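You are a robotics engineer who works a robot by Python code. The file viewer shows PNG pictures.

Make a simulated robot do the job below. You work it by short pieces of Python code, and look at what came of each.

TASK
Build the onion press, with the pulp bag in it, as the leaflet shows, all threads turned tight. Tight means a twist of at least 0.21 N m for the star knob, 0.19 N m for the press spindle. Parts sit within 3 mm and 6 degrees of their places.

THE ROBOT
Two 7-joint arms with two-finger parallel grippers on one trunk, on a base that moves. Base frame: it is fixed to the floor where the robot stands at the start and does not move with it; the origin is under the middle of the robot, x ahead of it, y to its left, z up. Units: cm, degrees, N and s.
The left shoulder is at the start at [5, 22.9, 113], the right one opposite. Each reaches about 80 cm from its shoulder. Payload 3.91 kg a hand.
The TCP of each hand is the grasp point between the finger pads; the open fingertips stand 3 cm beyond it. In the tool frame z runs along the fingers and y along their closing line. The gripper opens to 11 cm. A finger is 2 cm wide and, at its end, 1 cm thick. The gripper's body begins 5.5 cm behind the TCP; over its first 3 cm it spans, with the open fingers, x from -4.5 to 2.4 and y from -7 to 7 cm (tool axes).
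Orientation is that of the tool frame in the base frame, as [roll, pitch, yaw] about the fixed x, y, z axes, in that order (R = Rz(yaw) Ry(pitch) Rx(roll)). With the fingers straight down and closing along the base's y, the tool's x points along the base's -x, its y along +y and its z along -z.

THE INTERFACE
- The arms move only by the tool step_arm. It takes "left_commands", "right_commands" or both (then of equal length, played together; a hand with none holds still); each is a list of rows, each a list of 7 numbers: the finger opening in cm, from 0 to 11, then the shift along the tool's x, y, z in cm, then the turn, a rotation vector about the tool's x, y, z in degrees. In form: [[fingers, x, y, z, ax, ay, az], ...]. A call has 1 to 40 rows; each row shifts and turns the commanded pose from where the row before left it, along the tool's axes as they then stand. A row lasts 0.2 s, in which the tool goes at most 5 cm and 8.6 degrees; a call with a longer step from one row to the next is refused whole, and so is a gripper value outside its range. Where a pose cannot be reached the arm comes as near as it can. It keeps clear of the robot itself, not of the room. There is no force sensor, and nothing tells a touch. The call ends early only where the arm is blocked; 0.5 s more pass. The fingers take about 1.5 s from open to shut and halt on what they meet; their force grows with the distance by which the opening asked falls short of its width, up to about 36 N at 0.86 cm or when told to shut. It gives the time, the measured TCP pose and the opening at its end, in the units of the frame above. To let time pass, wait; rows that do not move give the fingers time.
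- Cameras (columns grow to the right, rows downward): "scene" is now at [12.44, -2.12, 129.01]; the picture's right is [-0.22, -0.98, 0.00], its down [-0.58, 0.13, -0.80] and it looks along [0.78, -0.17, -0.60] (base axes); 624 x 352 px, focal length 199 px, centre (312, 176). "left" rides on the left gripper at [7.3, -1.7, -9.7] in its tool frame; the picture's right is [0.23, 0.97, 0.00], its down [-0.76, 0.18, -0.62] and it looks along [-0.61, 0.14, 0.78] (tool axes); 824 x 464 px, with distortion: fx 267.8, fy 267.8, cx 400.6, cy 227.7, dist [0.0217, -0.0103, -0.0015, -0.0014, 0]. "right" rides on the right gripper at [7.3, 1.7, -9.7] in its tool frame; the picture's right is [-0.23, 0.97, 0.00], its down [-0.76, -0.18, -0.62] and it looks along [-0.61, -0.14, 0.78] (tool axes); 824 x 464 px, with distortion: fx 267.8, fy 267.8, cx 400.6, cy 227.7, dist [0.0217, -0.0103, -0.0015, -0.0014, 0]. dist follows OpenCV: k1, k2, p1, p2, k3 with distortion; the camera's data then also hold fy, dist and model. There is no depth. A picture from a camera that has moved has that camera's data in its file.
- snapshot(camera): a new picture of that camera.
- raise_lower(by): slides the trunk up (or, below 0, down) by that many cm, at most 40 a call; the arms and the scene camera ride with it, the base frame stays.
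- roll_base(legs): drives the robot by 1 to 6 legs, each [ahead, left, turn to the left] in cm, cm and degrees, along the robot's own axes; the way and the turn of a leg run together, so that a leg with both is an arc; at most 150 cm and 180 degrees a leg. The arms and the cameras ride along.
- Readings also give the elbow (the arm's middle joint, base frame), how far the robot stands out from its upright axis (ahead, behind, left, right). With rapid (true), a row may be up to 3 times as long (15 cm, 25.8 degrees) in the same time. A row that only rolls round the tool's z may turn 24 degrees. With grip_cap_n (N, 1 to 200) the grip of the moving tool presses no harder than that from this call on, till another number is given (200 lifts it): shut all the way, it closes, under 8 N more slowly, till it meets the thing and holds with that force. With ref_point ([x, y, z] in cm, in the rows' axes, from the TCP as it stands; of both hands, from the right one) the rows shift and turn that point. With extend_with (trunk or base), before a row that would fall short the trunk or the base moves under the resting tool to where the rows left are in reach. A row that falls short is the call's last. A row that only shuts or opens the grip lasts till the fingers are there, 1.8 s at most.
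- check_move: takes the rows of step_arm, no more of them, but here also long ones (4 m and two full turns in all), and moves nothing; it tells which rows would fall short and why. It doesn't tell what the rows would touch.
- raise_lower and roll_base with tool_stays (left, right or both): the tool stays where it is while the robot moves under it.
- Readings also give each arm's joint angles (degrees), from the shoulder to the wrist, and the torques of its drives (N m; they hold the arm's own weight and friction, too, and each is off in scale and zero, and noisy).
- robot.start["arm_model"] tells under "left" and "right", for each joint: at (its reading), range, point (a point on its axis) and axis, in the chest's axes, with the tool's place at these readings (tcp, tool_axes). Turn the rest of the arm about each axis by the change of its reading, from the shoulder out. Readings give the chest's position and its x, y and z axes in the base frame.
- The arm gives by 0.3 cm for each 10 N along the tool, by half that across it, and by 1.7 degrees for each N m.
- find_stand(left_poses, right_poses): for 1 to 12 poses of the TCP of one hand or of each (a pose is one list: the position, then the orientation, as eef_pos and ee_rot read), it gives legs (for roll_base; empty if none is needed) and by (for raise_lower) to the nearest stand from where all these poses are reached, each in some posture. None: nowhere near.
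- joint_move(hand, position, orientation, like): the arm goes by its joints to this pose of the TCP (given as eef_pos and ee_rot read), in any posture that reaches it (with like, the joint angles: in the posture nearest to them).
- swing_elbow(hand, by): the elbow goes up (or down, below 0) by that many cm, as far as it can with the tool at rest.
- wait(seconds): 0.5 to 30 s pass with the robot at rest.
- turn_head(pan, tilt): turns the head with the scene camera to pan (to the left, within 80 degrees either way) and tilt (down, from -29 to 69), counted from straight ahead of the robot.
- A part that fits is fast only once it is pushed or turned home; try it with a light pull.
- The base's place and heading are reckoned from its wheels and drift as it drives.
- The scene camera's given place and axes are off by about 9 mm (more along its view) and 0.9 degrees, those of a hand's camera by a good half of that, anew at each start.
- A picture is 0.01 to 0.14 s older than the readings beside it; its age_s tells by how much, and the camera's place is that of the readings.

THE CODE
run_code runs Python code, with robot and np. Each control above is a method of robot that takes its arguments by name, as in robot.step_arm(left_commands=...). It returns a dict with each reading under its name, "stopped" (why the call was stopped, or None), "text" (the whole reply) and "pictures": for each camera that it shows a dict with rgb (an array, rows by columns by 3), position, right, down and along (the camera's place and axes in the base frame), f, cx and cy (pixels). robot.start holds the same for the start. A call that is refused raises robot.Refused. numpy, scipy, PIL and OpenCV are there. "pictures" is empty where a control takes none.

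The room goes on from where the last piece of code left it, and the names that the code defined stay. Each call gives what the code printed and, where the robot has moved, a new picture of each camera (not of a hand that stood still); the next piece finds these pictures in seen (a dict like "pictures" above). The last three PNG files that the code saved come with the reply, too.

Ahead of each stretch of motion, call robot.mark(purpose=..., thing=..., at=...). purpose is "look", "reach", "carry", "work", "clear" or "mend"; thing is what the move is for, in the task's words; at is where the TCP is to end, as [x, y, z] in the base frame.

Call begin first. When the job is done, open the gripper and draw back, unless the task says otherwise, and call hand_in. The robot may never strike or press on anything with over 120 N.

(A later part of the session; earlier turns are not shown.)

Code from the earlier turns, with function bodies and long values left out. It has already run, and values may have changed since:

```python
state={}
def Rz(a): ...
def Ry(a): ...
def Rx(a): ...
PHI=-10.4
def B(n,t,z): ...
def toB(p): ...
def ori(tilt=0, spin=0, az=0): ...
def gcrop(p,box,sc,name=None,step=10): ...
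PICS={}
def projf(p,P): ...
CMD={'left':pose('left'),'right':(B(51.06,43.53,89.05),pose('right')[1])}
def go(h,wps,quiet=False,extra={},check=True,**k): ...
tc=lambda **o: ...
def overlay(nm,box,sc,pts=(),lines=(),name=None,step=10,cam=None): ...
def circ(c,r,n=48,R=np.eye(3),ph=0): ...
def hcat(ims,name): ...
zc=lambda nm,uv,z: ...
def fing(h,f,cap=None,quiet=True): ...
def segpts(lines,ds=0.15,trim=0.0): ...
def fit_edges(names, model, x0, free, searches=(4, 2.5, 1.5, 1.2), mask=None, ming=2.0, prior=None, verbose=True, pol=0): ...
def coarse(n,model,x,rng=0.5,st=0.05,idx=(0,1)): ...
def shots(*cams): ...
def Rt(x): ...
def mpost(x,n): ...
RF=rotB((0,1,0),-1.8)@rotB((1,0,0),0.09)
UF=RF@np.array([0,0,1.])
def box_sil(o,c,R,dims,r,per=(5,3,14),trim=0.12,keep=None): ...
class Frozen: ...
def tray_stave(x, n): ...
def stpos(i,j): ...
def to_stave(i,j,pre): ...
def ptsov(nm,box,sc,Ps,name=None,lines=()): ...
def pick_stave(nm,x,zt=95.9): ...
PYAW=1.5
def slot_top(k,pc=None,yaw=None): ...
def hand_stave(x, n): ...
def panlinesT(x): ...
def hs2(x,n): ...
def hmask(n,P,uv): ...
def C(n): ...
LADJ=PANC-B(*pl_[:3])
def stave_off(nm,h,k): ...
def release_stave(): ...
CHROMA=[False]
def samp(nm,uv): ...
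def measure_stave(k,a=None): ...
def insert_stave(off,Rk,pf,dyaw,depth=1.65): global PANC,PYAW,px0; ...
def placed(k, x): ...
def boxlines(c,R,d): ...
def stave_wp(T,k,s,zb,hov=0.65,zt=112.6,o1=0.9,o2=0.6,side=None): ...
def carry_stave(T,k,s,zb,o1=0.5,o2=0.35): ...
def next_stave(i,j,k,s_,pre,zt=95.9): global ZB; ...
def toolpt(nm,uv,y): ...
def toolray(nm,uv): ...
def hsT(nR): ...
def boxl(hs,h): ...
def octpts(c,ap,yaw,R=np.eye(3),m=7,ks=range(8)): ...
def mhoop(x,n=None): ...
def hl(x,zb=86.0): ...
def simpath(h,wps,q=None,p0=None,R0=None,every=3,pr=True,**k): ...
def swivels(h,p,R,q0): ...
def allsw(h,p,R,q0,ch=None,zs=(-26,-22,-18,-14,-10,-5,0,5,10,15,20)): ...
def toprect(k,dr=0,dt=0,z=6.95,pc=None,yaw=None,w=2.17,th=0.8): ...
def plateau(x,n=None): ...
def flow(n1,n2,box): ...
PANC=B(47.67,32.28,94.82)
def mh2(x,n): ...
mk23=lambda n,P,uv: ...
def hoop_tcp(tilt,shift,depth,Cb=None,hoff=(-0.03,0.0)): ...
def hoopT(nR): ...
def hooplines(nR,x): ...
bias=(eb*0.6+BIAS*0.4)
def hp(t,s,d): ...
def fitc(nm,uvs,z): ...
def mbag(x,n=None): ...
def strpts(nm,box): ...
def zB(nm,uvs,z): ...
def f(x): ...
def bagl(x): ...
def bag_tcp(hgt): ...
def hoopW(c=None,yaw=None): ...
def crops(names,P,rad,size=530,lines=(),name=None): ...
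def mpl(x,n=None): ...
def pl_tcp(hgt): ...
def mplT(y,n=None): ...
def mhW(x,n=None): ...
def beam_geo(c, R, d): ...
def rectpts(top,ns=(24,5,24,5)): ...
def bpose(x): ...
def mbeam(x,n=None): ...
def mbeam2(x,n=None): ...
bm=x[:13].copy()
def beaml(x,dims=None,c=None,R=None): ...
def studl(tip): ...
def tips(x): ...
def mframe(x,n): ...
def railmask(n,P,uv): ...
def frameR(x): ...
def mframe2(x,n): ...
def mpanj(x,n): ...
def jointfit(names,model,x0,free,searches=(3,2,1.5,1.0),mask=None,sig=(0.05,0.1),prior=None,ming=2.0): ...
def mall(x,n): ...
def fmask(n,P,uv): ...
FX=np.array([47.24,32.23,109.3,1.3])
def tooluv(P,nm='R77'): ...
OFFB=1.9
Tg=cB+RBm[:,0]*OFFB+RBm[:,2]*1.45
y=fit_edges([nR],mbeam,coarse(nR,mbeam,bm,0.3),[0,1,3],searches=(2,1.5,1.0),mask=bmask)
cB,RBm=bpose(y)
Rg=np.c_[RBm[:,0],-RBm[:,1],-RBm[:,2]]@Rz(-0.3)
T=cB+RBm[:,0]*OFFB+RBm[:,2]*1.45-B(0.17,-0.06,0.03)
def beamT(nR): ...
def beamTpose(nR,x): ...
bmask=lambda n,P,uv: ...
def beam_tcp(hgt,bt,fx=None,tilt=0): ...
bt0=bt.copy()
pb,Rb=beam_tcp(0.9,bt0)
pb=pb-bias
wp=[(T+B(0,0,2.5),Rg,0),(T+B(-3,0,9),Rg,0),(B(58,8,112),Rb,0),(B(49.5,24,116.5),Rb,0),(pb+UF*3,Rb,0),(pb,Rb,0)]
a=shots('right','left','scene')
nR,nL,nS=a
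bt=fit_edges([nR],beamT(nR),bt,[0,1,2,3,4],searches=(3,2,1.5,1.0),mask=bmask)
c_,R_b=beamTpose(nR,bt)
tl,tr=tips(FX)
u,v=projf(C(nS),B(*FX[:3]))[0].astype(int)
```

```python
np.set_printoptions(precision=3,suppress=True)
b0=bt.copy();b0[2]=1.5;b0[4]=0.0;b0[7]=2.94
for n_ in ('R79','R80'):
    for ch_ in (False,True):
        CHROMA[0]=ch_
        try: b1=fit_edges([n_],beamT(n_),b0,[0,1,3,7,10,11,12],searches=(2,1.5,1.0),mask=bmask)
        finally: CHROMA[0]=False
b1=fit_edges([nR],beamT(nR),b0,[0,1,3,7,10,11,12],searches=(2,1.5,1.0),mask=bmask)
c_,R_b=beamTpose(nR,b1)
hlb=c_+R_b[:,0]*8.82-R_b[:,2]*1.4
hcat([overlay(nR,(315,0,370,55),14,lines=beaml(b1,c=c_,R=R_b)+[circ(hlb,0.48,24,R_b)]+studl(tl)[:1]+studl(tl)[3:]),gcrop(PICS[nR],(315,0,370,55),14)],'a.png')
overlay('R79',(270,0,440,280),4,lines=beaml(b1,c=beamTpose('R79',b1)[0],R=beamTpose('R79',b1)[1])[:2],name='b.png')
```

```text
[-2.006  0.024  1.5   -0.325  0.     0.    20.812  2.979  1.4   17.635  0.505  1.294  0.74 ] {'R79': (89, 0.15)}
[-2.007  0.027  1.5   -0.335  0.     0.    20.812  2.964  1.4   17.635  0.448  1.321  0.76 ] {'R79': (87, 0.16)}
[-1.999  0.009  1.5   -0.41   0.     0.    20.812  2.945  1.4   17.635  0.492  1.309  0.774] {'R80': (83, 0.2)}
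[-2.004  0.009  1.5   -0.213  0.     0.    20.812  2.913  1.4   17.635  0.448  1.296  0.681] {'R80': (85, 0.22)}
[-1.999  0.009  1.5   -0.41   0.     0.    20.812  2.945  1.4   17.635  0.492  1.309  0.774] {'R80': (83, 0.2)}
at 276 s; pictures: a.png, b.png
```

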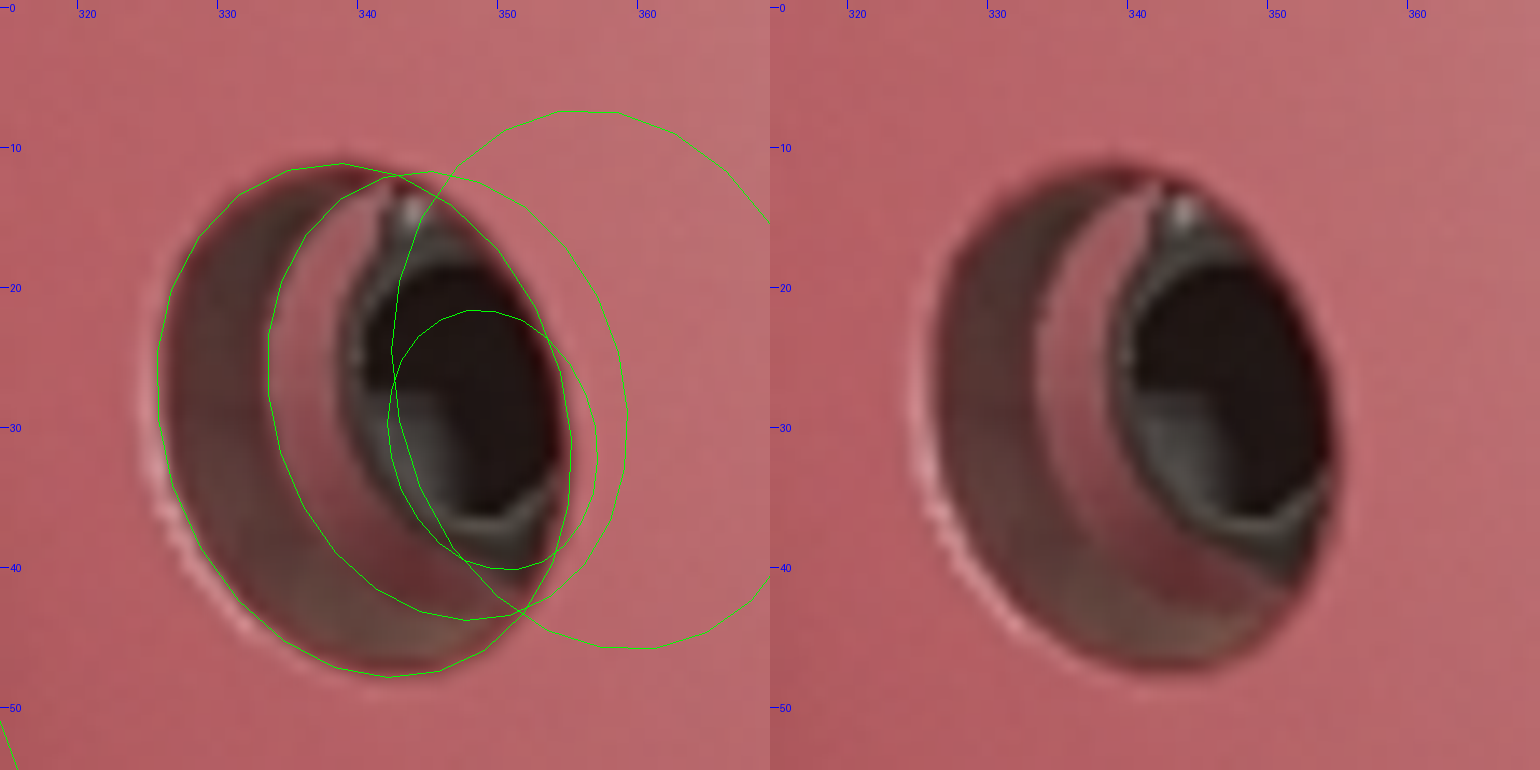

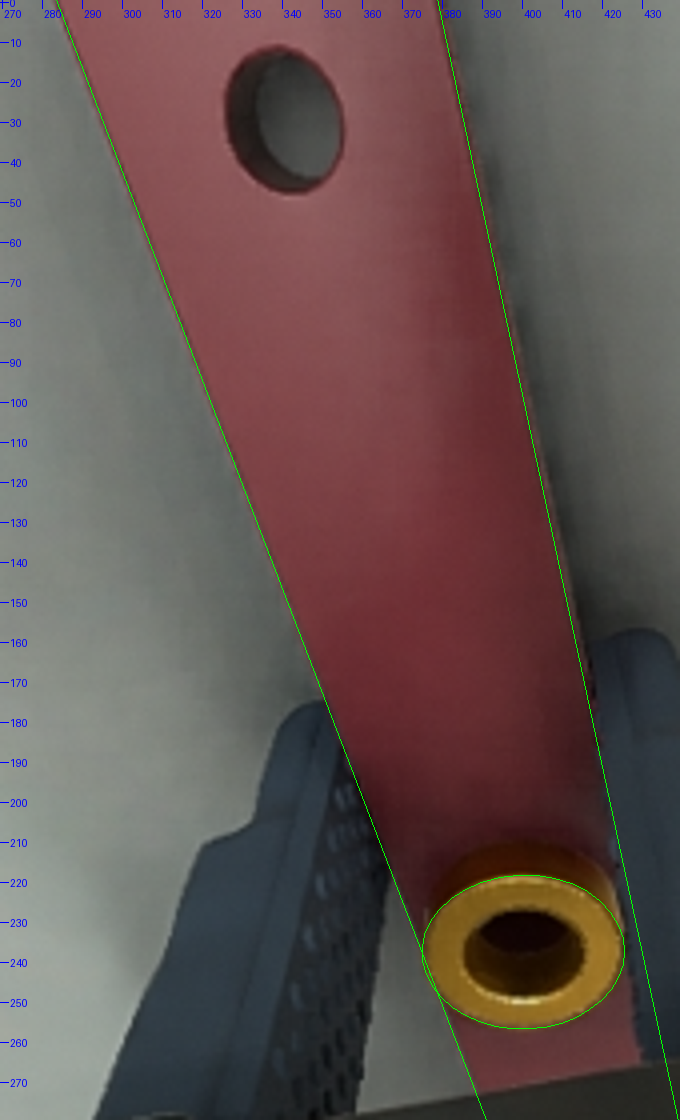

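```python
b1[3]=-0.33;b1[1]=0.015;bt=b1.copy();c_,R_b=beamTpose(nR,bt)
tlm=B(*zc(nR,(347.9,27.5),109.3));print('left tip',toB(tlm),'model',toB(tl))
hw=fit_edges([nR],mhW,list(toB(PANC+UF*7.29))+[PYAW],[0,1,3],searches=(2,1.5,1.0),mask=lambda n,P,uv:(uv[:,1]<158)&(uv[:,0]>404+(uv[:,1]-95)*0.2))
hLb=c_+R_b[:,0]*8.82-R_b[:,2]*1.4;hRb=c_-R_b[:,0]*8.82-R_b[:,2]*1.4
dd=RF@Rz(PHI+1.3)@np.array([0,1,0.]);trm=tlm-dd*17.64
print('mid from left tip',toB(tlm-dd*8.82),'mid from hoop',toB(B(*hw[:3])+UF*7.2))
print('left off',toB(RF.T@(hLb-tlm)),'right off',toB(RF.T@(hRb-trm)))
print('beam yaw',np.degrees(np.arctan2(*(Rz(-PHI)@RF.T@R_b[:,0])[[1,0]]))-90,'roll',np.degrees(np.arcsin((RF.T@R_b[:,1])[2])))
# scene camera: yaw check of posts in this stand
xs=fit_edges(['S69'],mframe,FX,[0,1,3],searches=(2,1.5,1.0))
xl=fit_edges(['L78'],mframe,FX,[0,1,3],searches=(2,1.5,1.0))
```

```text
left tip [ 47.005  41.172 109.3  ] model [ 47.04   41.048 109.308]
[ 47.518  32.296 102.106   2.005] {'R80': (27, 0.15)}
mid from left tip [ 47.205  32.354 109.292] mid from hoop [ 47.292  32.284 109.303]
left off [ 0.063 -0.003  0.847] right off [ 0.14  -0.001  0.966]
beam yaw 1.5485822543560914 roll 0.21389932454075702
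[ 47.173  32.281 109.3     1.474] {'S69': (120, 0.22)}
[ 47.23   32.348 109.3     1.792] {'L78': (109, 0.24)}
at 276 s; pictures: none, as the robot has not moved
```

```python
p,R=CMD['right'];p1=p+B(-0.07,0.0,0)
robot.mark(purpose="work",thing="beam",at=list(p1-UF*3.9))
go('right',[(p1-UF*0.55,R,0),(p1-UF*1.4,R,0)],v=0.3)
a=shots('right','left','scene');nR,nL,nS=a;PICS[nL]['adj']=LADJ
b2=fit_edges([nR],beamT(nR),bt,[0,1,2,3,4],searches=(2,1.5,1.0),mask=bmask)
c_,R_b=beamTpose(nR,bt)
gcrop(PICS[nR],(315,0,370,55),14,'a.png')
overlay(nL,(340,0,480,120),7,lines=beaml(bt,c=c_,R=R_b)+studl(tl)[3:]+studl(tr)[3:],name='b.png')
u,v=projf(C(nS),B(*FX[:3]))[0].astype(int);overlay(nS,(u-80,v-50,u+80,v+40),8,lines=beaml(bt,c=c_,R=R_b)[:1]+studl(tl)[3:]+studl(tr)[3:],name='c.png')
```

```text
t 277.4 stopped None
right pos [52.46, 25.2, 111.72] B [ 47.049  34.256 111.72 ] rot [178.4, 0.4, 81.6] gap 2.96 q [113.6, -4.0, -89.6, 84.0, -68.2, 91.4, -3.0] tau [12.26, 4.28, 6.16, -2.45, -0.22, 0.02, -0.01] elbowB [ 44.158   4.526 129.21 ]
  err B [ 0.176  0.039 -0.006] [ 0.196  0.073 -0.069]
shots ['R81', 'L81', 'S81']
[-1.996  0.025  1.504 -0.301 -0.052  0.    20.812  2.945  1.4   17.635  0.492  1.309  0.774] {'R81': (82, 0.19)}
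at 277 s; pictures: scene, right, a.png, b.png, c.png
```

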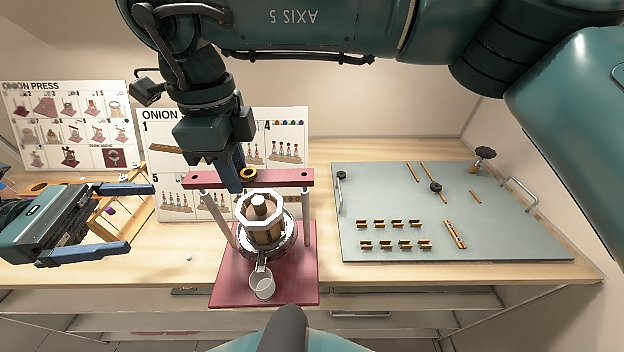

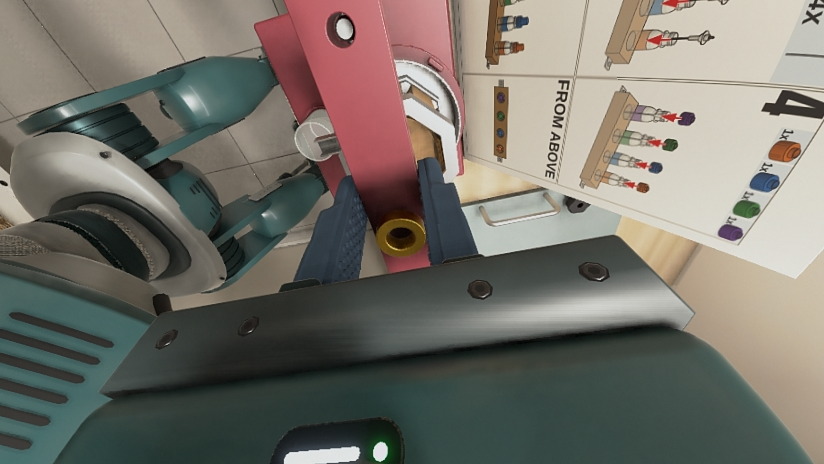

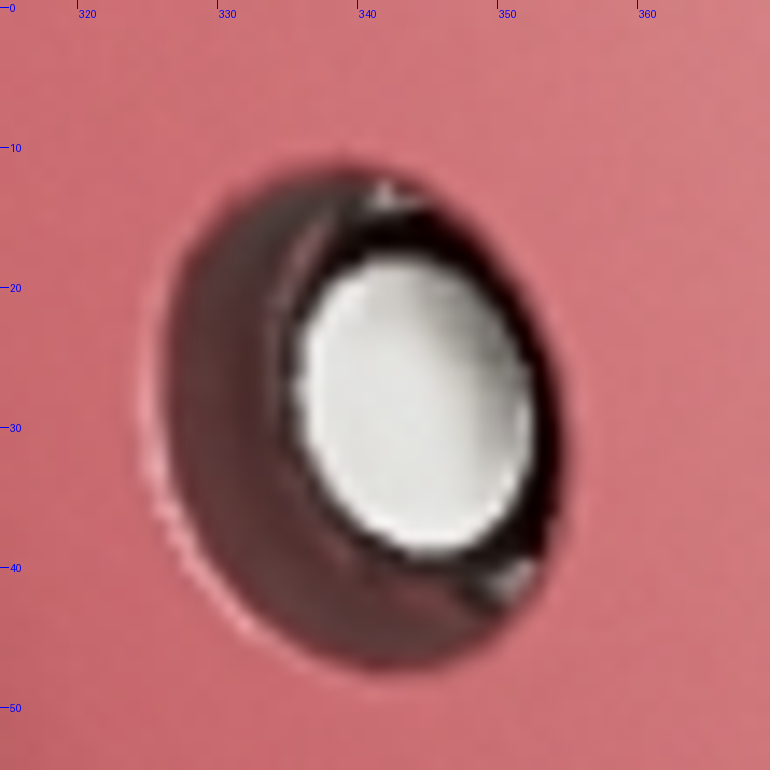

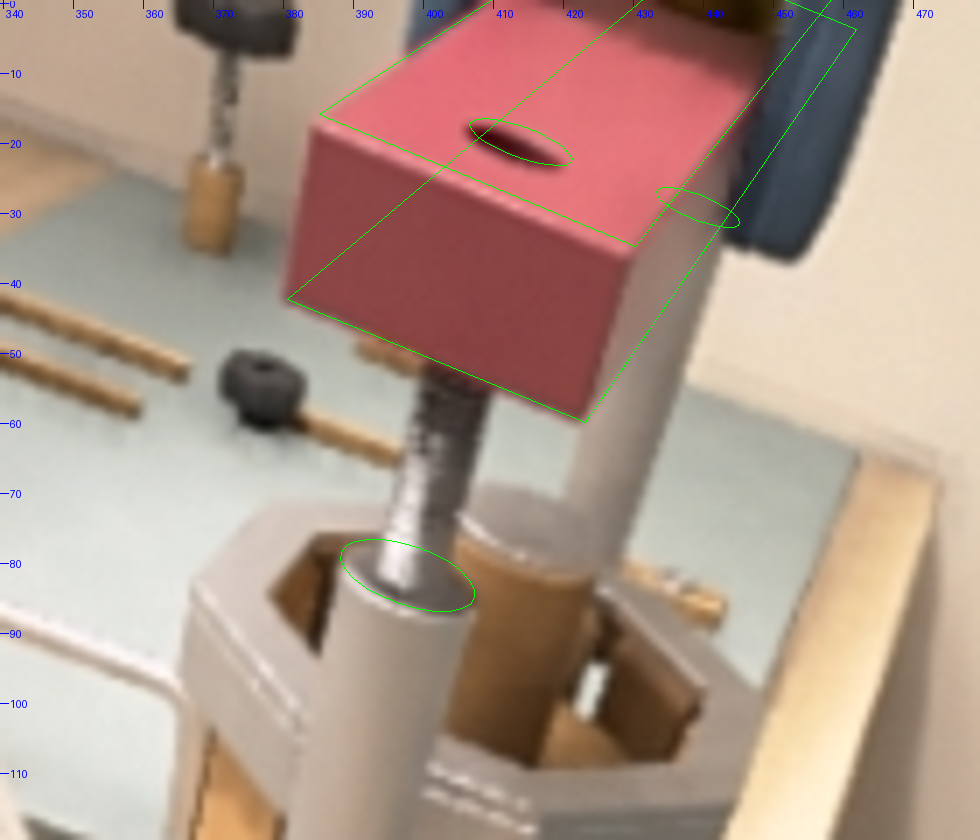

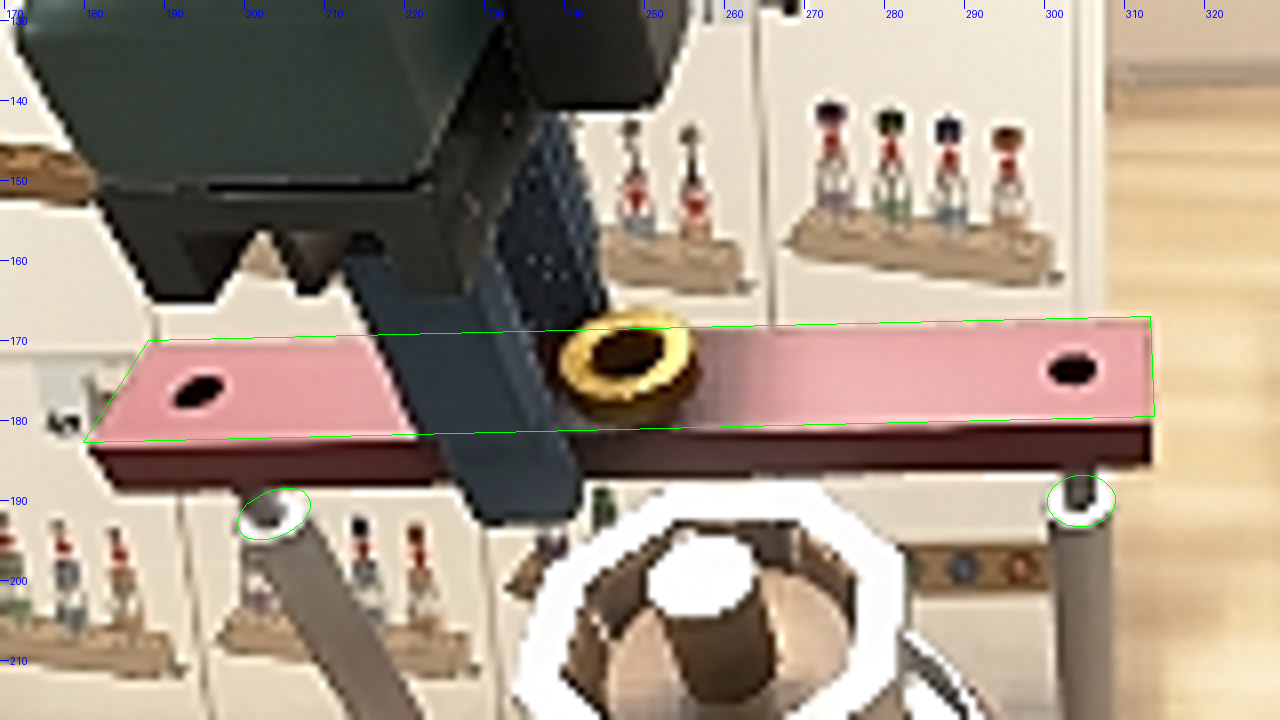

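```python
go('right',[(p1-UF*4.1,R,0)],v=0.6)
a=shots('right','left','scene');nR,nL,nS=a;PICS[nL]['adj']=LADJ
b2=fit_edges([nR],beamT(nR),bt,[0,1,2,3,4],searches=(2,1.5,1.0),mask=bmask)
c_,R_b=beamTpose(nR,bt);print('beam top',toB(c_))
gcrop(PICS[nL],(340,0,480,120),7,'b.png')
u,v=projf(C(nS),B(*FX[:3]))[0].astype(int);gcrop(PICS[nS],(u-80,v-50,u+80,v+40),8,'c.png')
```

```text
t 279.1 stopped None
right pos [52.54, 25.14, 109.23] B [ 47.139  34.211 109.23 ] rot [178.2, 0.1, 81.3] gap 2.96 q [111.3, -3.7, -91.5, 86.0, -70.3, 88.7, -2.0] tau [11.46, 3.4, 5.62, -1.67, -0.27, 0.06, -0.1] elbowB [ 44.394   4.295 128.1  ]
  err B [ 0.181 -0.01   0.203] [-0.002  0.363  0.241]
shots ['R82', 'L82', 'S82']
[-1.997  0.024  1.523 -0.293 -0.35   0.    20.812  2.945  1.4   17.635  0.492  1.309  0.774] {'R82': (77, 0.2)}
beam top [ 47.316  32.273 107.763]
at 279 s; pictures: scene, right, b.png, c.png
```

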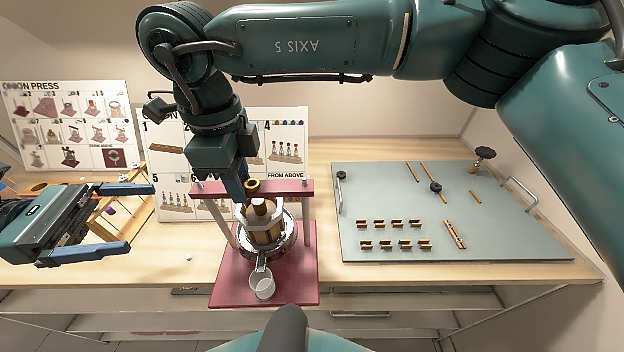

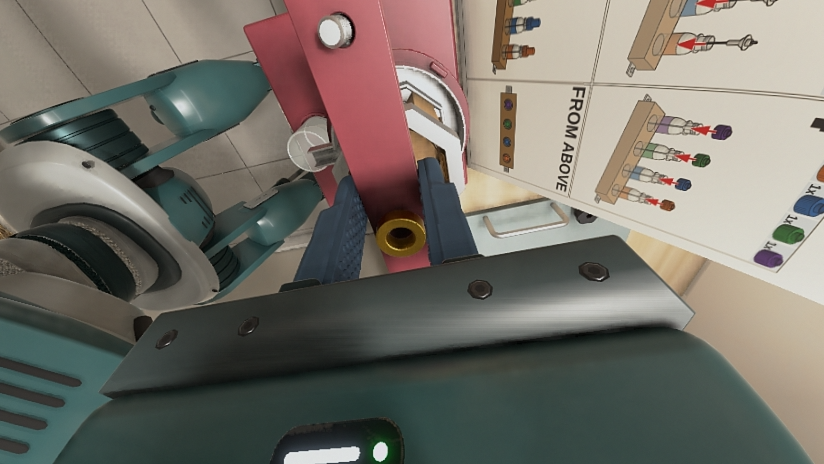

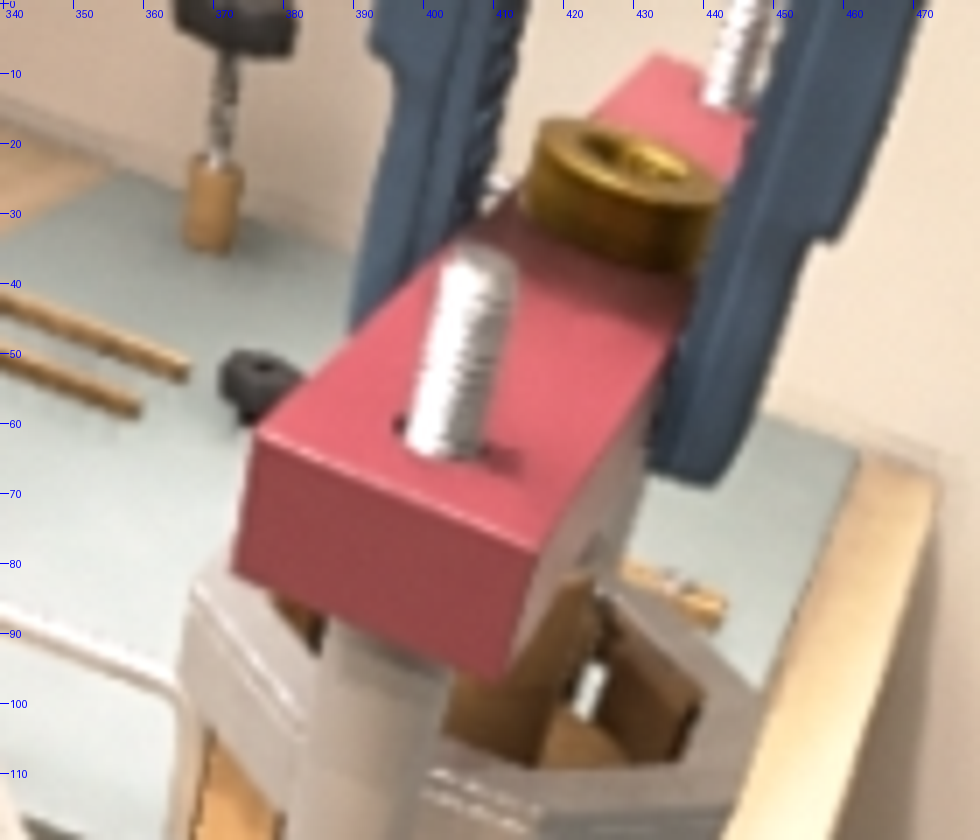

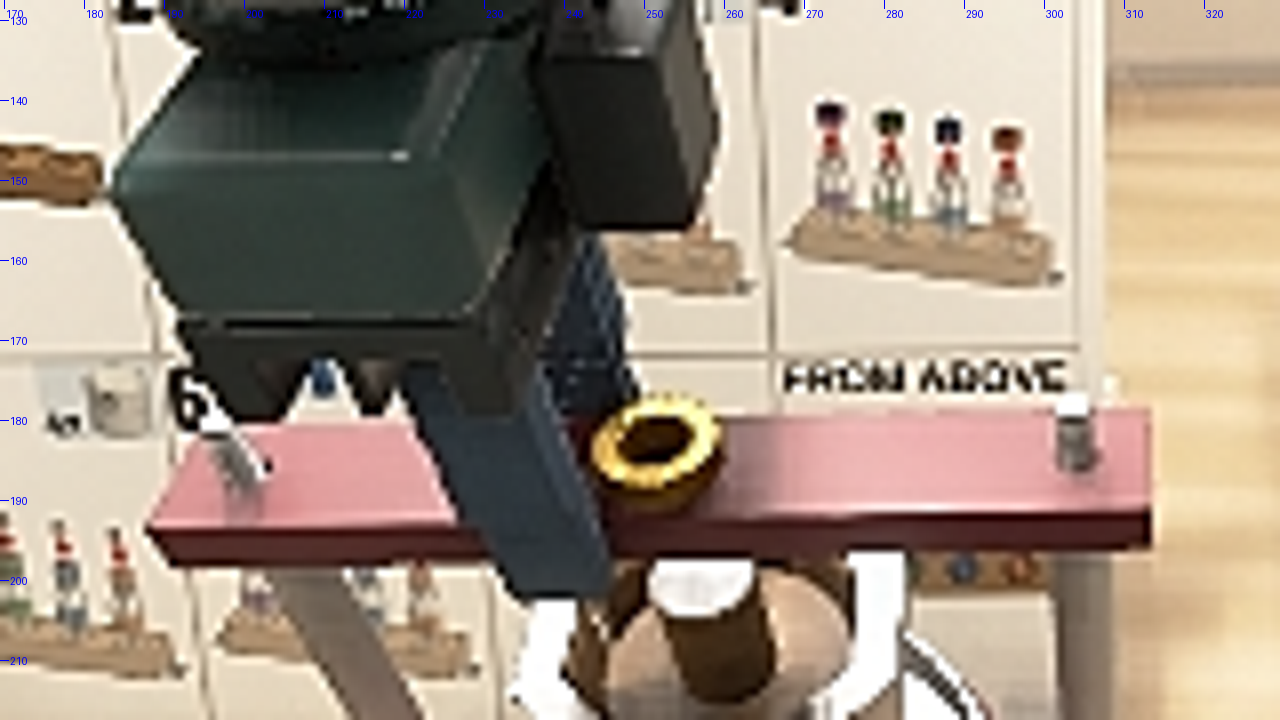

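```python
np.set_printoptions(precision=2,suppress=True)
def seenby(P,maxd=45):
    L=[]
    for nm,q in PICS.items():
        c=C(nm);uv=projf(c,P)[0];H,W=q['rgb'].shape[:2];d=np.linalg.norm(c['position']-P)
        vis=True if nm[0]=='S' else (railmask(nm,None,uv[None])[0] if nm[0]=='R' else uv[1]<250)
        if (P-c['position'])@c['along']>0.4*d and 0<uv[0]<W and 0<uv[1]<H and vis and d<maxd: L.append((round(d,1),nm,uv.round(0),toB(c['position']).round(1)))
    L.sort(key=lambda l:l[0])
    for l in L[:14]:print(l)
    return [l[1] for l in L]
Wc=B(51.5,-14,86.6);ns=seenby(Wc)
ims=crops(ns[:6],Wc,6,size=600);hcat(ims[:3],'a.png');hcat(ims[3:],'b.png')
```

```text
(np.float64(21.8), 'R30', array([684., 184.]), array([ 68.9, -11.8,  99.6]))
(np.float64(21.8), 'R31', array([684., 184.]), array([ 68.9, -11.8,  99.6]))
(np.float64(23.8), 'R29', array([648., 167.]), array([ 69.2, -12. , 102.3]))
(np.float64(25.2), 'R45', array([452., 225.]), array([ 50.1,   1.9, 106.1]))
(np.float64(25.3), 'R57', array([388., 239.]), array([ 56.2,   2. , 105.6]))
(np.float64(36.3), 'R23', array([397., 204.]), array([ 65.3, -18.9, 119.8]))
at 279 s; pictures: a.png, b.png
```

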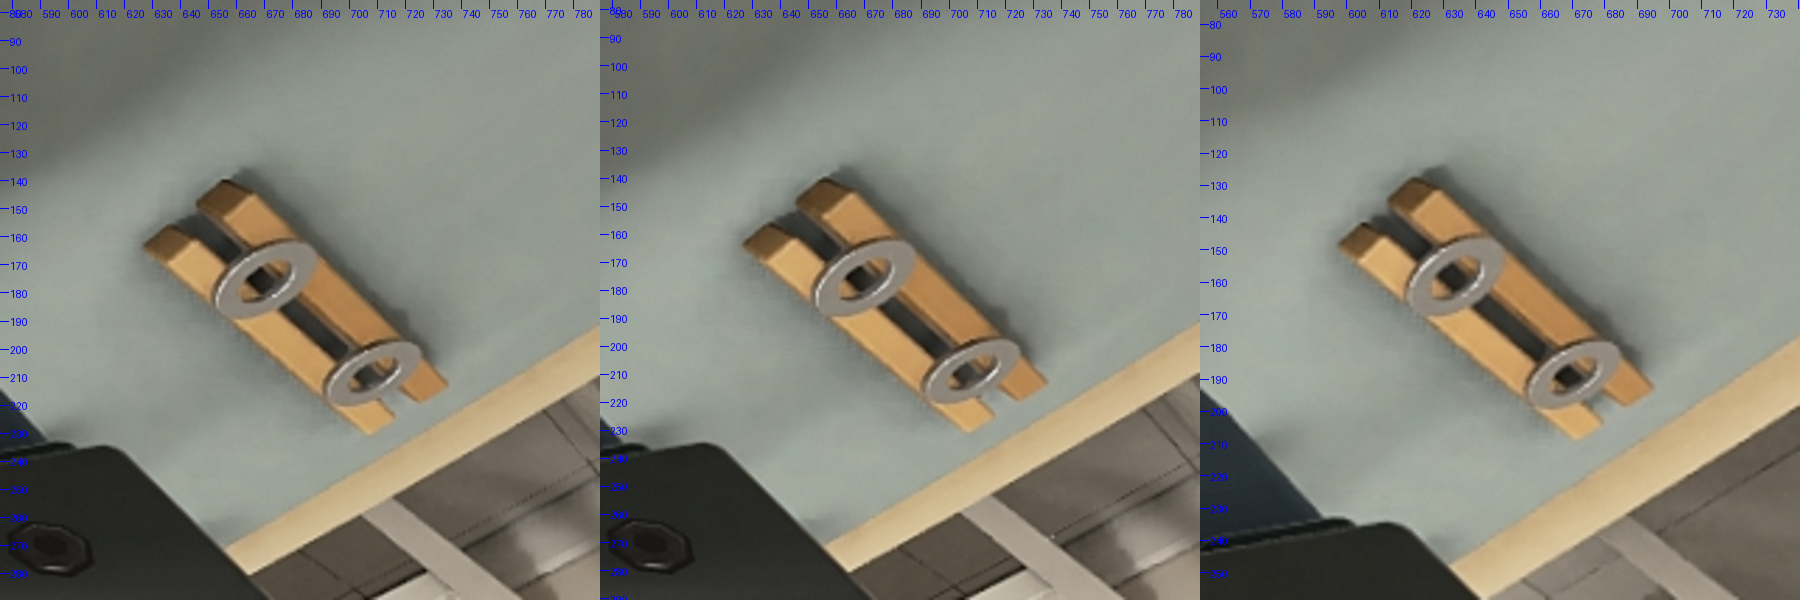

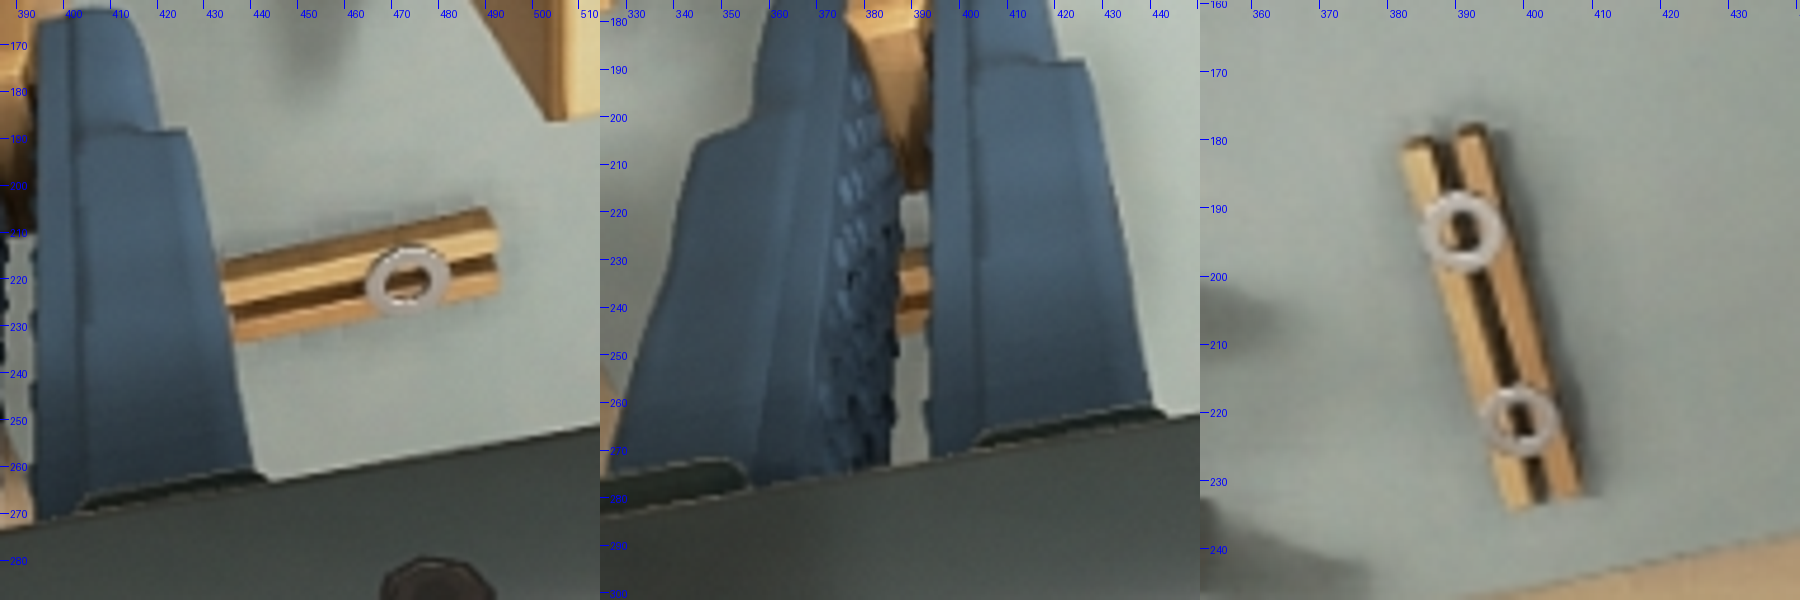

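```python
w1=tc(R30=(670.5,175),R29=(633.8,158.5),R45=(473.5,220),R23=(391.3,193.5));w2=tc(R30=(709.5,208.7),R29=(670.5,188.7),R23=(399.8,221.3));print(w1,w2)
def mwash(x,n=None):
    L=[circ(B(x[0],x[1],x[4]),x[5],32),circ(B(x[0],x[1],x[4]),x[6],20)]
    if n!='R45': L+=[circ(B(x[2],x[3],x[4]),x[5],32),circ(B(x[2],x[3],x[4]),x[6],20)]
    return segpts(L)
xw,D=jointfit(['R30','R29','R45','R23'],mwash,[w1[0][0],w1[0][1],w2[0][0],w2[0][1],w1[0][2],0.85,0.45],list(range(7)),searches=(1.5,1.0))
for z in (86.6,86.8):
    print(z,[zc('R30',uv,z) for uv in[(657,144.5),(646.5,153),(638.3,161.5),(627.5,167.5+1),(735.5,212.3),(725,218.5),(716.7,223.5),(707.5,230.5)]])
overlay('R30',(615,130,745,240),9,lines=[circ(B(xw[0],xw[1],xw[4]),xw[5]),circ(B(xw[0],xw[1],xw[4]),xw[6]),circ(B(xw[2],xw[3],xw[4]),xw[5]),circ(B(xw[0],xw[1],xw[4]-0.2),xw[5])],name='a.png')
```

```text
(array([ 53.39, -13.71,  87.06]), [0.11, 0.07, 0.16, 0.03]) (array([ 49.26, -13.87,  87.18]), [0.04, 0.03, 0.06])
[53.394, -13.679, 49.237, -13.788, 87.118, 0.832, 0.427] {'R30': (83, 0.22), 'R29': (95, 0.24), 'R45': (46, 0.26), 'R23': (91, 0.29)}
sd [0.052, 0.037, 0.066, 0.04, 0.064, 0.007, 0.008]
86.6 [array([ 55.12, -14.38,  86.6 ]), array([ 55.12, -13.86,  86.6 ]), array([ 55.01, -13.38,  86.6 ]), array([ 55.11, -12.86,  86.6 ]), array([ 46.64, -14.75,  86.6 ]), array([ 46.66, -14.19,  86.6 ]), array([ 46.66, -13.74,  86.6 ]), array([ 46.52, -13.17,  86.6 ])]
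86.8 [array([ 55.33, -14.34,  86.8 ]), array([ 55.33, -13.82,  86.8 ]), array([ 55.23, -13.36,  86.8 ]), array([ 55.32, -12.84,  86.8 ]), array([ 46.98, -14.7 ,  86.8 ]), array([ 47.  , -14.15,  86.8 ]), array([ 47.  , -13.71,  86.8 ]), array([ 46.87, -13.15,  86.8 ])]
at 279 s; pictures: a.png
```

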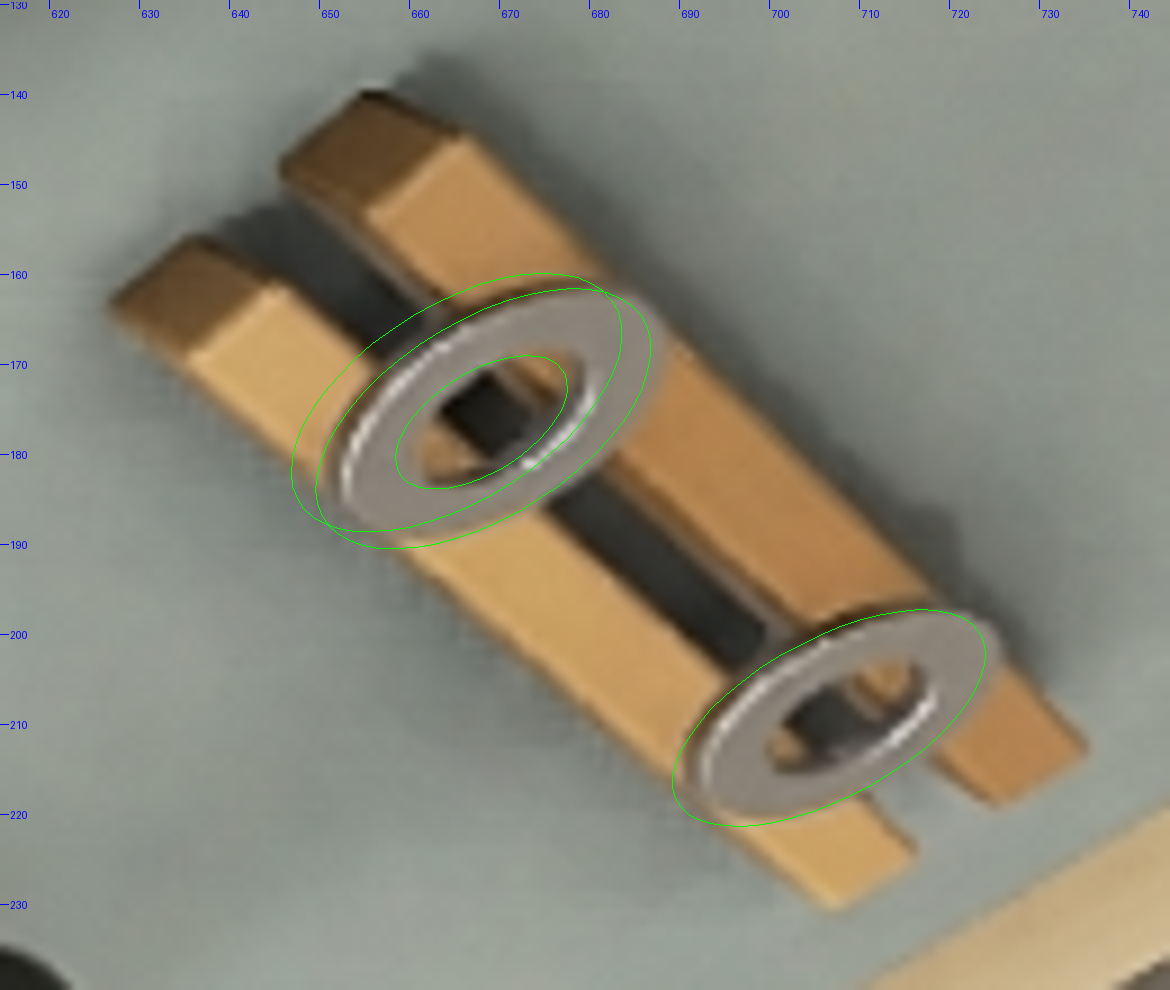

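```python
p,R=CMD['right'];robot.mark(purpose="clear",thing="beam",at=list(p+UF*6))
go('right',[(p+UF*0.15,R,0)],quiet=True);fing('right',4.3)
a=shots('right','left');print(a)
p,R=CMD['right']
RW=ori(0,182);Tw=B(53.39,-13.68,89.6)
wp=[(p+UF*3.2,R,4.3),(B(48,31,115.5),ori(0,262),4),(B(51,14,113),ori(0,232),3.4),(B(53.2,-8,100),ori(0,192),3),(Tw+B(0,0.3,5),RW,2.8),(Tw+B(0,0,2.2),RW,2.8)]
robot.mark(purpose="reach",thing="washer",at=list(Tw))
go('right',wp,blend=1);print(state['stands out'])
a=shots('right','left','scene');nR,nL,nS=a
def mw1(x,n=None): return segpts([circ(B(*x[:3]),x[3],32),circ(B(*x[:3]),x[4],20)])
y=fit_edges([nR],mw1,coarse(nR,mw1,[53.39,-13.68,87.08,0.82,0.44],0.35),[0,1,3,4],searches=(1.5,1.0))
overlay(nR,(335,110,445,240),8,lines=[circ(B(*y[:3]),y[3]),circ(B(*y[:3]),y[4])],name='a.png');gcrop(PICS[nL],(340,0,480,120),7,'b.png')
```

```text
gap 4.26 t 280.3 None
shots ['R83', 'L83']
['R83', 'L83']
t 284.6 stopped None
right pos [50.0, -23.03, 91.95] B [ 53.34 -13.63  91.95] rot [-179.9, 0.0, -8.5] gap 2.88 q [102.0, 70.0, -115.9, 104.6, -89.6, 74.7, 32.3] tau [8.45, -2.21, 5.03, 0.72, -0.12, -0.08, 0.0] elbowB [ 28.49 -28.05 118.91]
  err B [-0.05  0.05  0.15] [0.1 0.  0.1]
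[52.5, 29.5, 58.2, 58.1]
shots ['R84', 'L84', 'S84']
[ 53.33 -13.59  87.08   0.8    0.44] {'R84': (52, 0.15)}
at 285 s; pictures: scene, right, a.png, b.png
```

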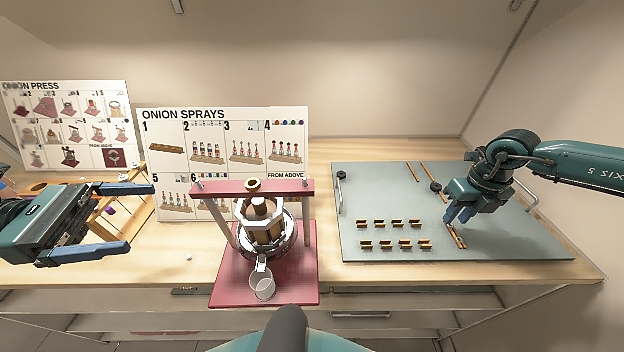

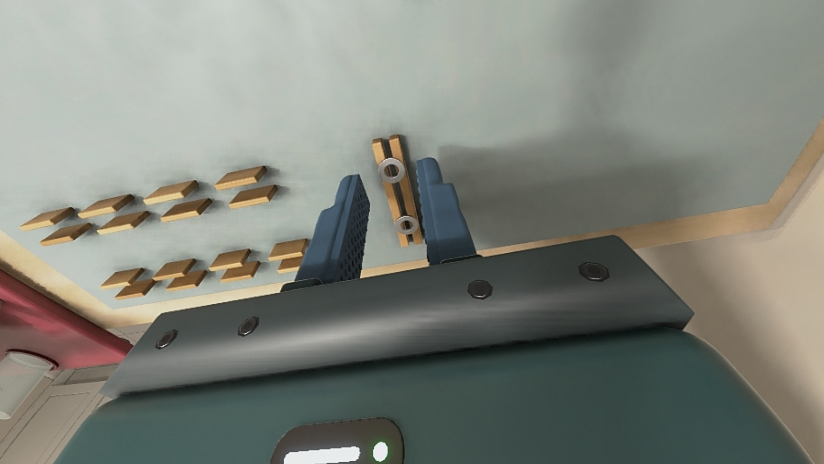

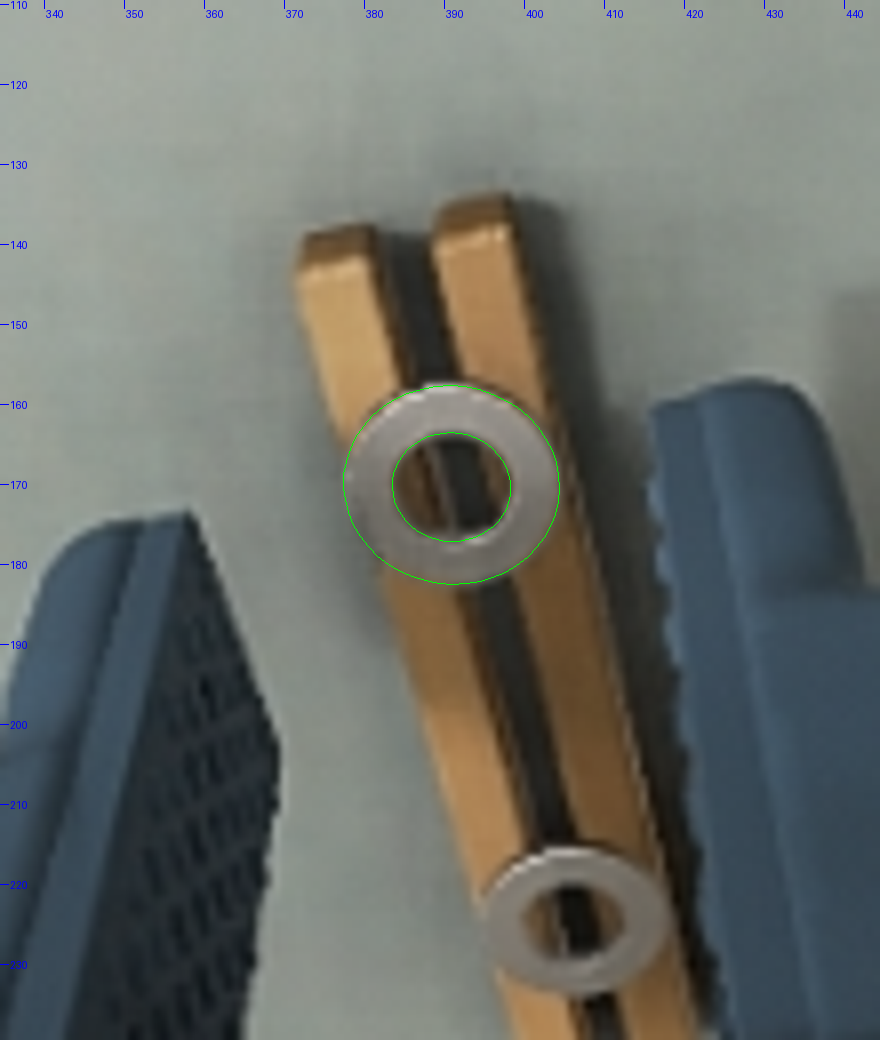

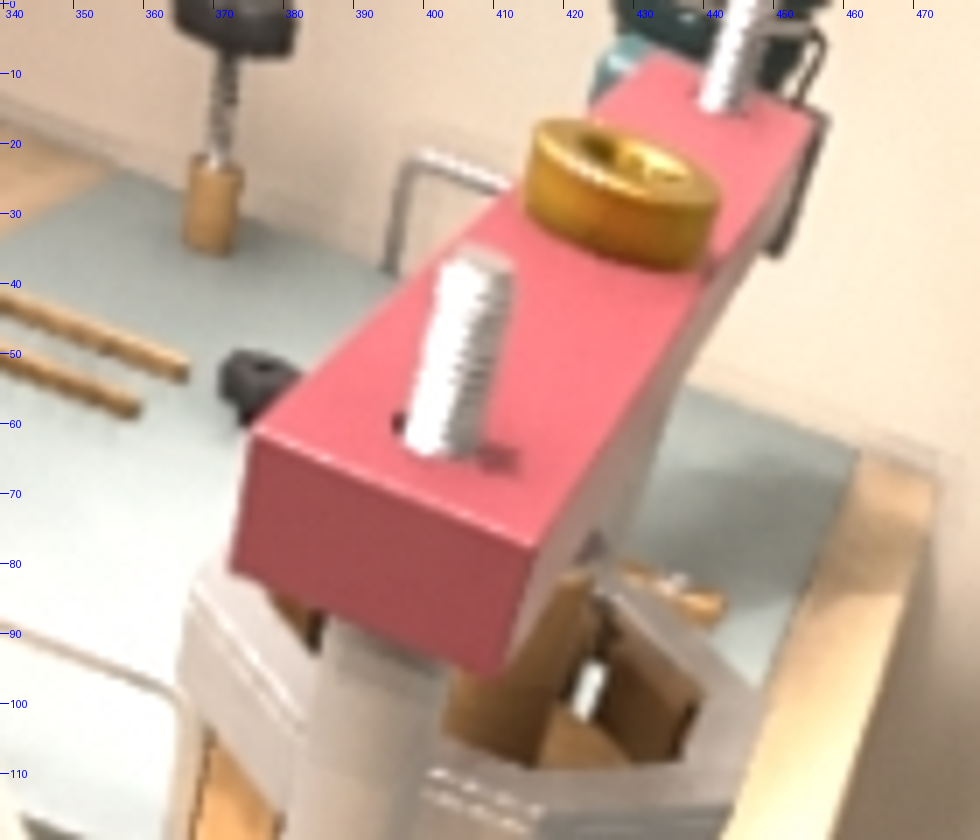

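```python
def mrails(x,n=None):
    L=[]
    for o in x[3:7]:
        f=lambda nn:B(nn,x[0]+o+(nn-53.3)*np.tan(np.radians(x[1])),x[2])
        L+=[[f(55.2),f(54.4)],[f(52.3),f(50.3)]]
    return segpts(L,10)
xr=fit_edges([nR],mrails,[-13.62,2.0,86.9,-0.76,-0.24,0.24,0.76],[1,3,4,5,6],searches=(1.5,1.0))
print('rail edges t at n=53.3',xr[0]+xr[3:7],'washer',y[1]-0.8,y[1]+0.8)
y2=fit_edges([nR],mw1,coarse(nR,mw1,[49.2,-13.7,87.08,0.8,0.44],0.35),[0,1],searches=(1.5,1.0))
xw2,D=jointfit(['R84','R30','R29','R45','R23'],mwash,[53.36,-13.63,49.22,-13.76,87.1,0.81,0.44],list(range(7)),searches=(1.5,1.0))
ptsov(nR,(360,125,430,240),9,mrails(xr)[0],'a.png')
```

```text
[-13.62   0.8   86.9   -0.78  -0.24   0.23   0.77] {'R84': (71, 0.12)}
rail edges t at n=53.3 [-14.4  -13.86 -13.39 -12.86] washer -14.39164205875994 -12.791642058759939
[ 49.12 -13.73  87.08   0.8    0.44] {'R84': (52, 0.24)}
[53.396, -13.642, 49.231, -13.766, 87.15, 0.808, 0.418] {'R84': (104, 0.18), 'R30': (85, 0.19), 'R29': (89, 0.18), 'R45': (46, 0.22), 'R23': (96, 0.23)}
sd [0.045, 0.031, 0.059, 0.033, 0.06, 0.006, 0.006]
at 285 s; pictures: a.png
```

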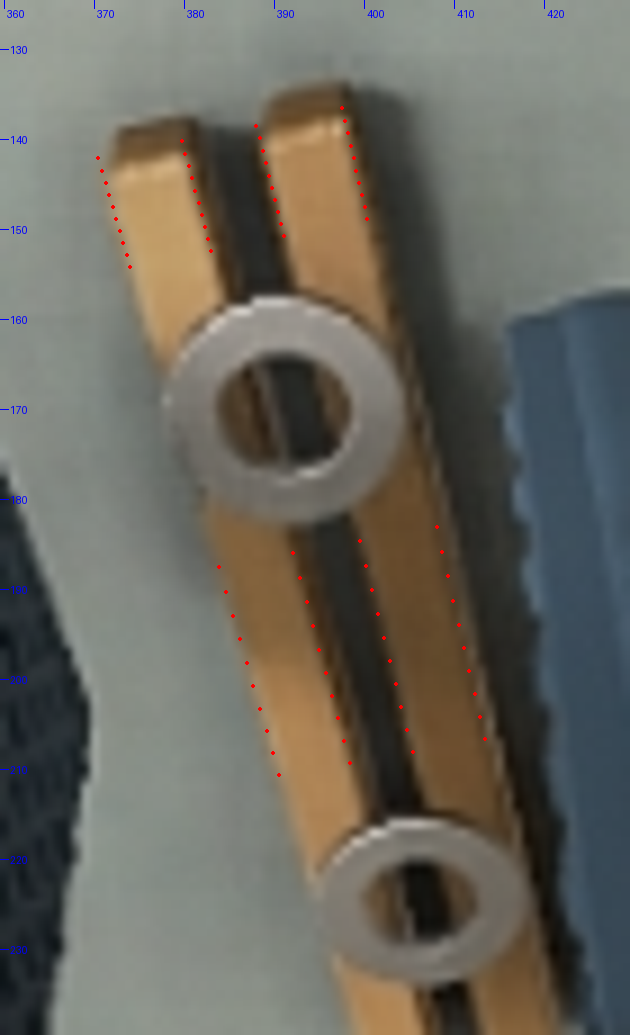

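```python
RW=ori(0,181);p,R=CMD['right'];p_,R_=PICS[nR]['tcp']
T=p+B(y[0]+0.03,-13.62,0)-B(*toB(p_)[:2],0);T[2]=89.6
go('right',[(T,RW,2.3)],v=1.0)
r=fing('right',0,cap=9)
a=shots('right');nR=a[0];p_,R_=PICS[nR]['tcp'];print(toB(p_))
gcrop(PICS[nR],(345,130,445,260),8,'a.png')
```

```text
t 286.2 stopped None
right pos [50.0, -22.91, 89.56] B [ 53.31 -13.51  89.56] rot [-179.9, 0.0, -9.5] gap 2.32 q [99.1, 69.3, -116.6, 103.9, -91.1, 71.7, 33.7] tau [8.4, -1.67, 5.0, 0.53, -0.06, -0.08, -0.01] elbowB [ 28.7  -28.16 118.14]
  err B [ 0.    0.13 -0.04] [0.1 0.  0.1]
gap 1.6 t 287.1 None
shots ['R85']
[ 53.39 -13.64  89.69]
at 287 s; pictures: scene, right, a.png
```

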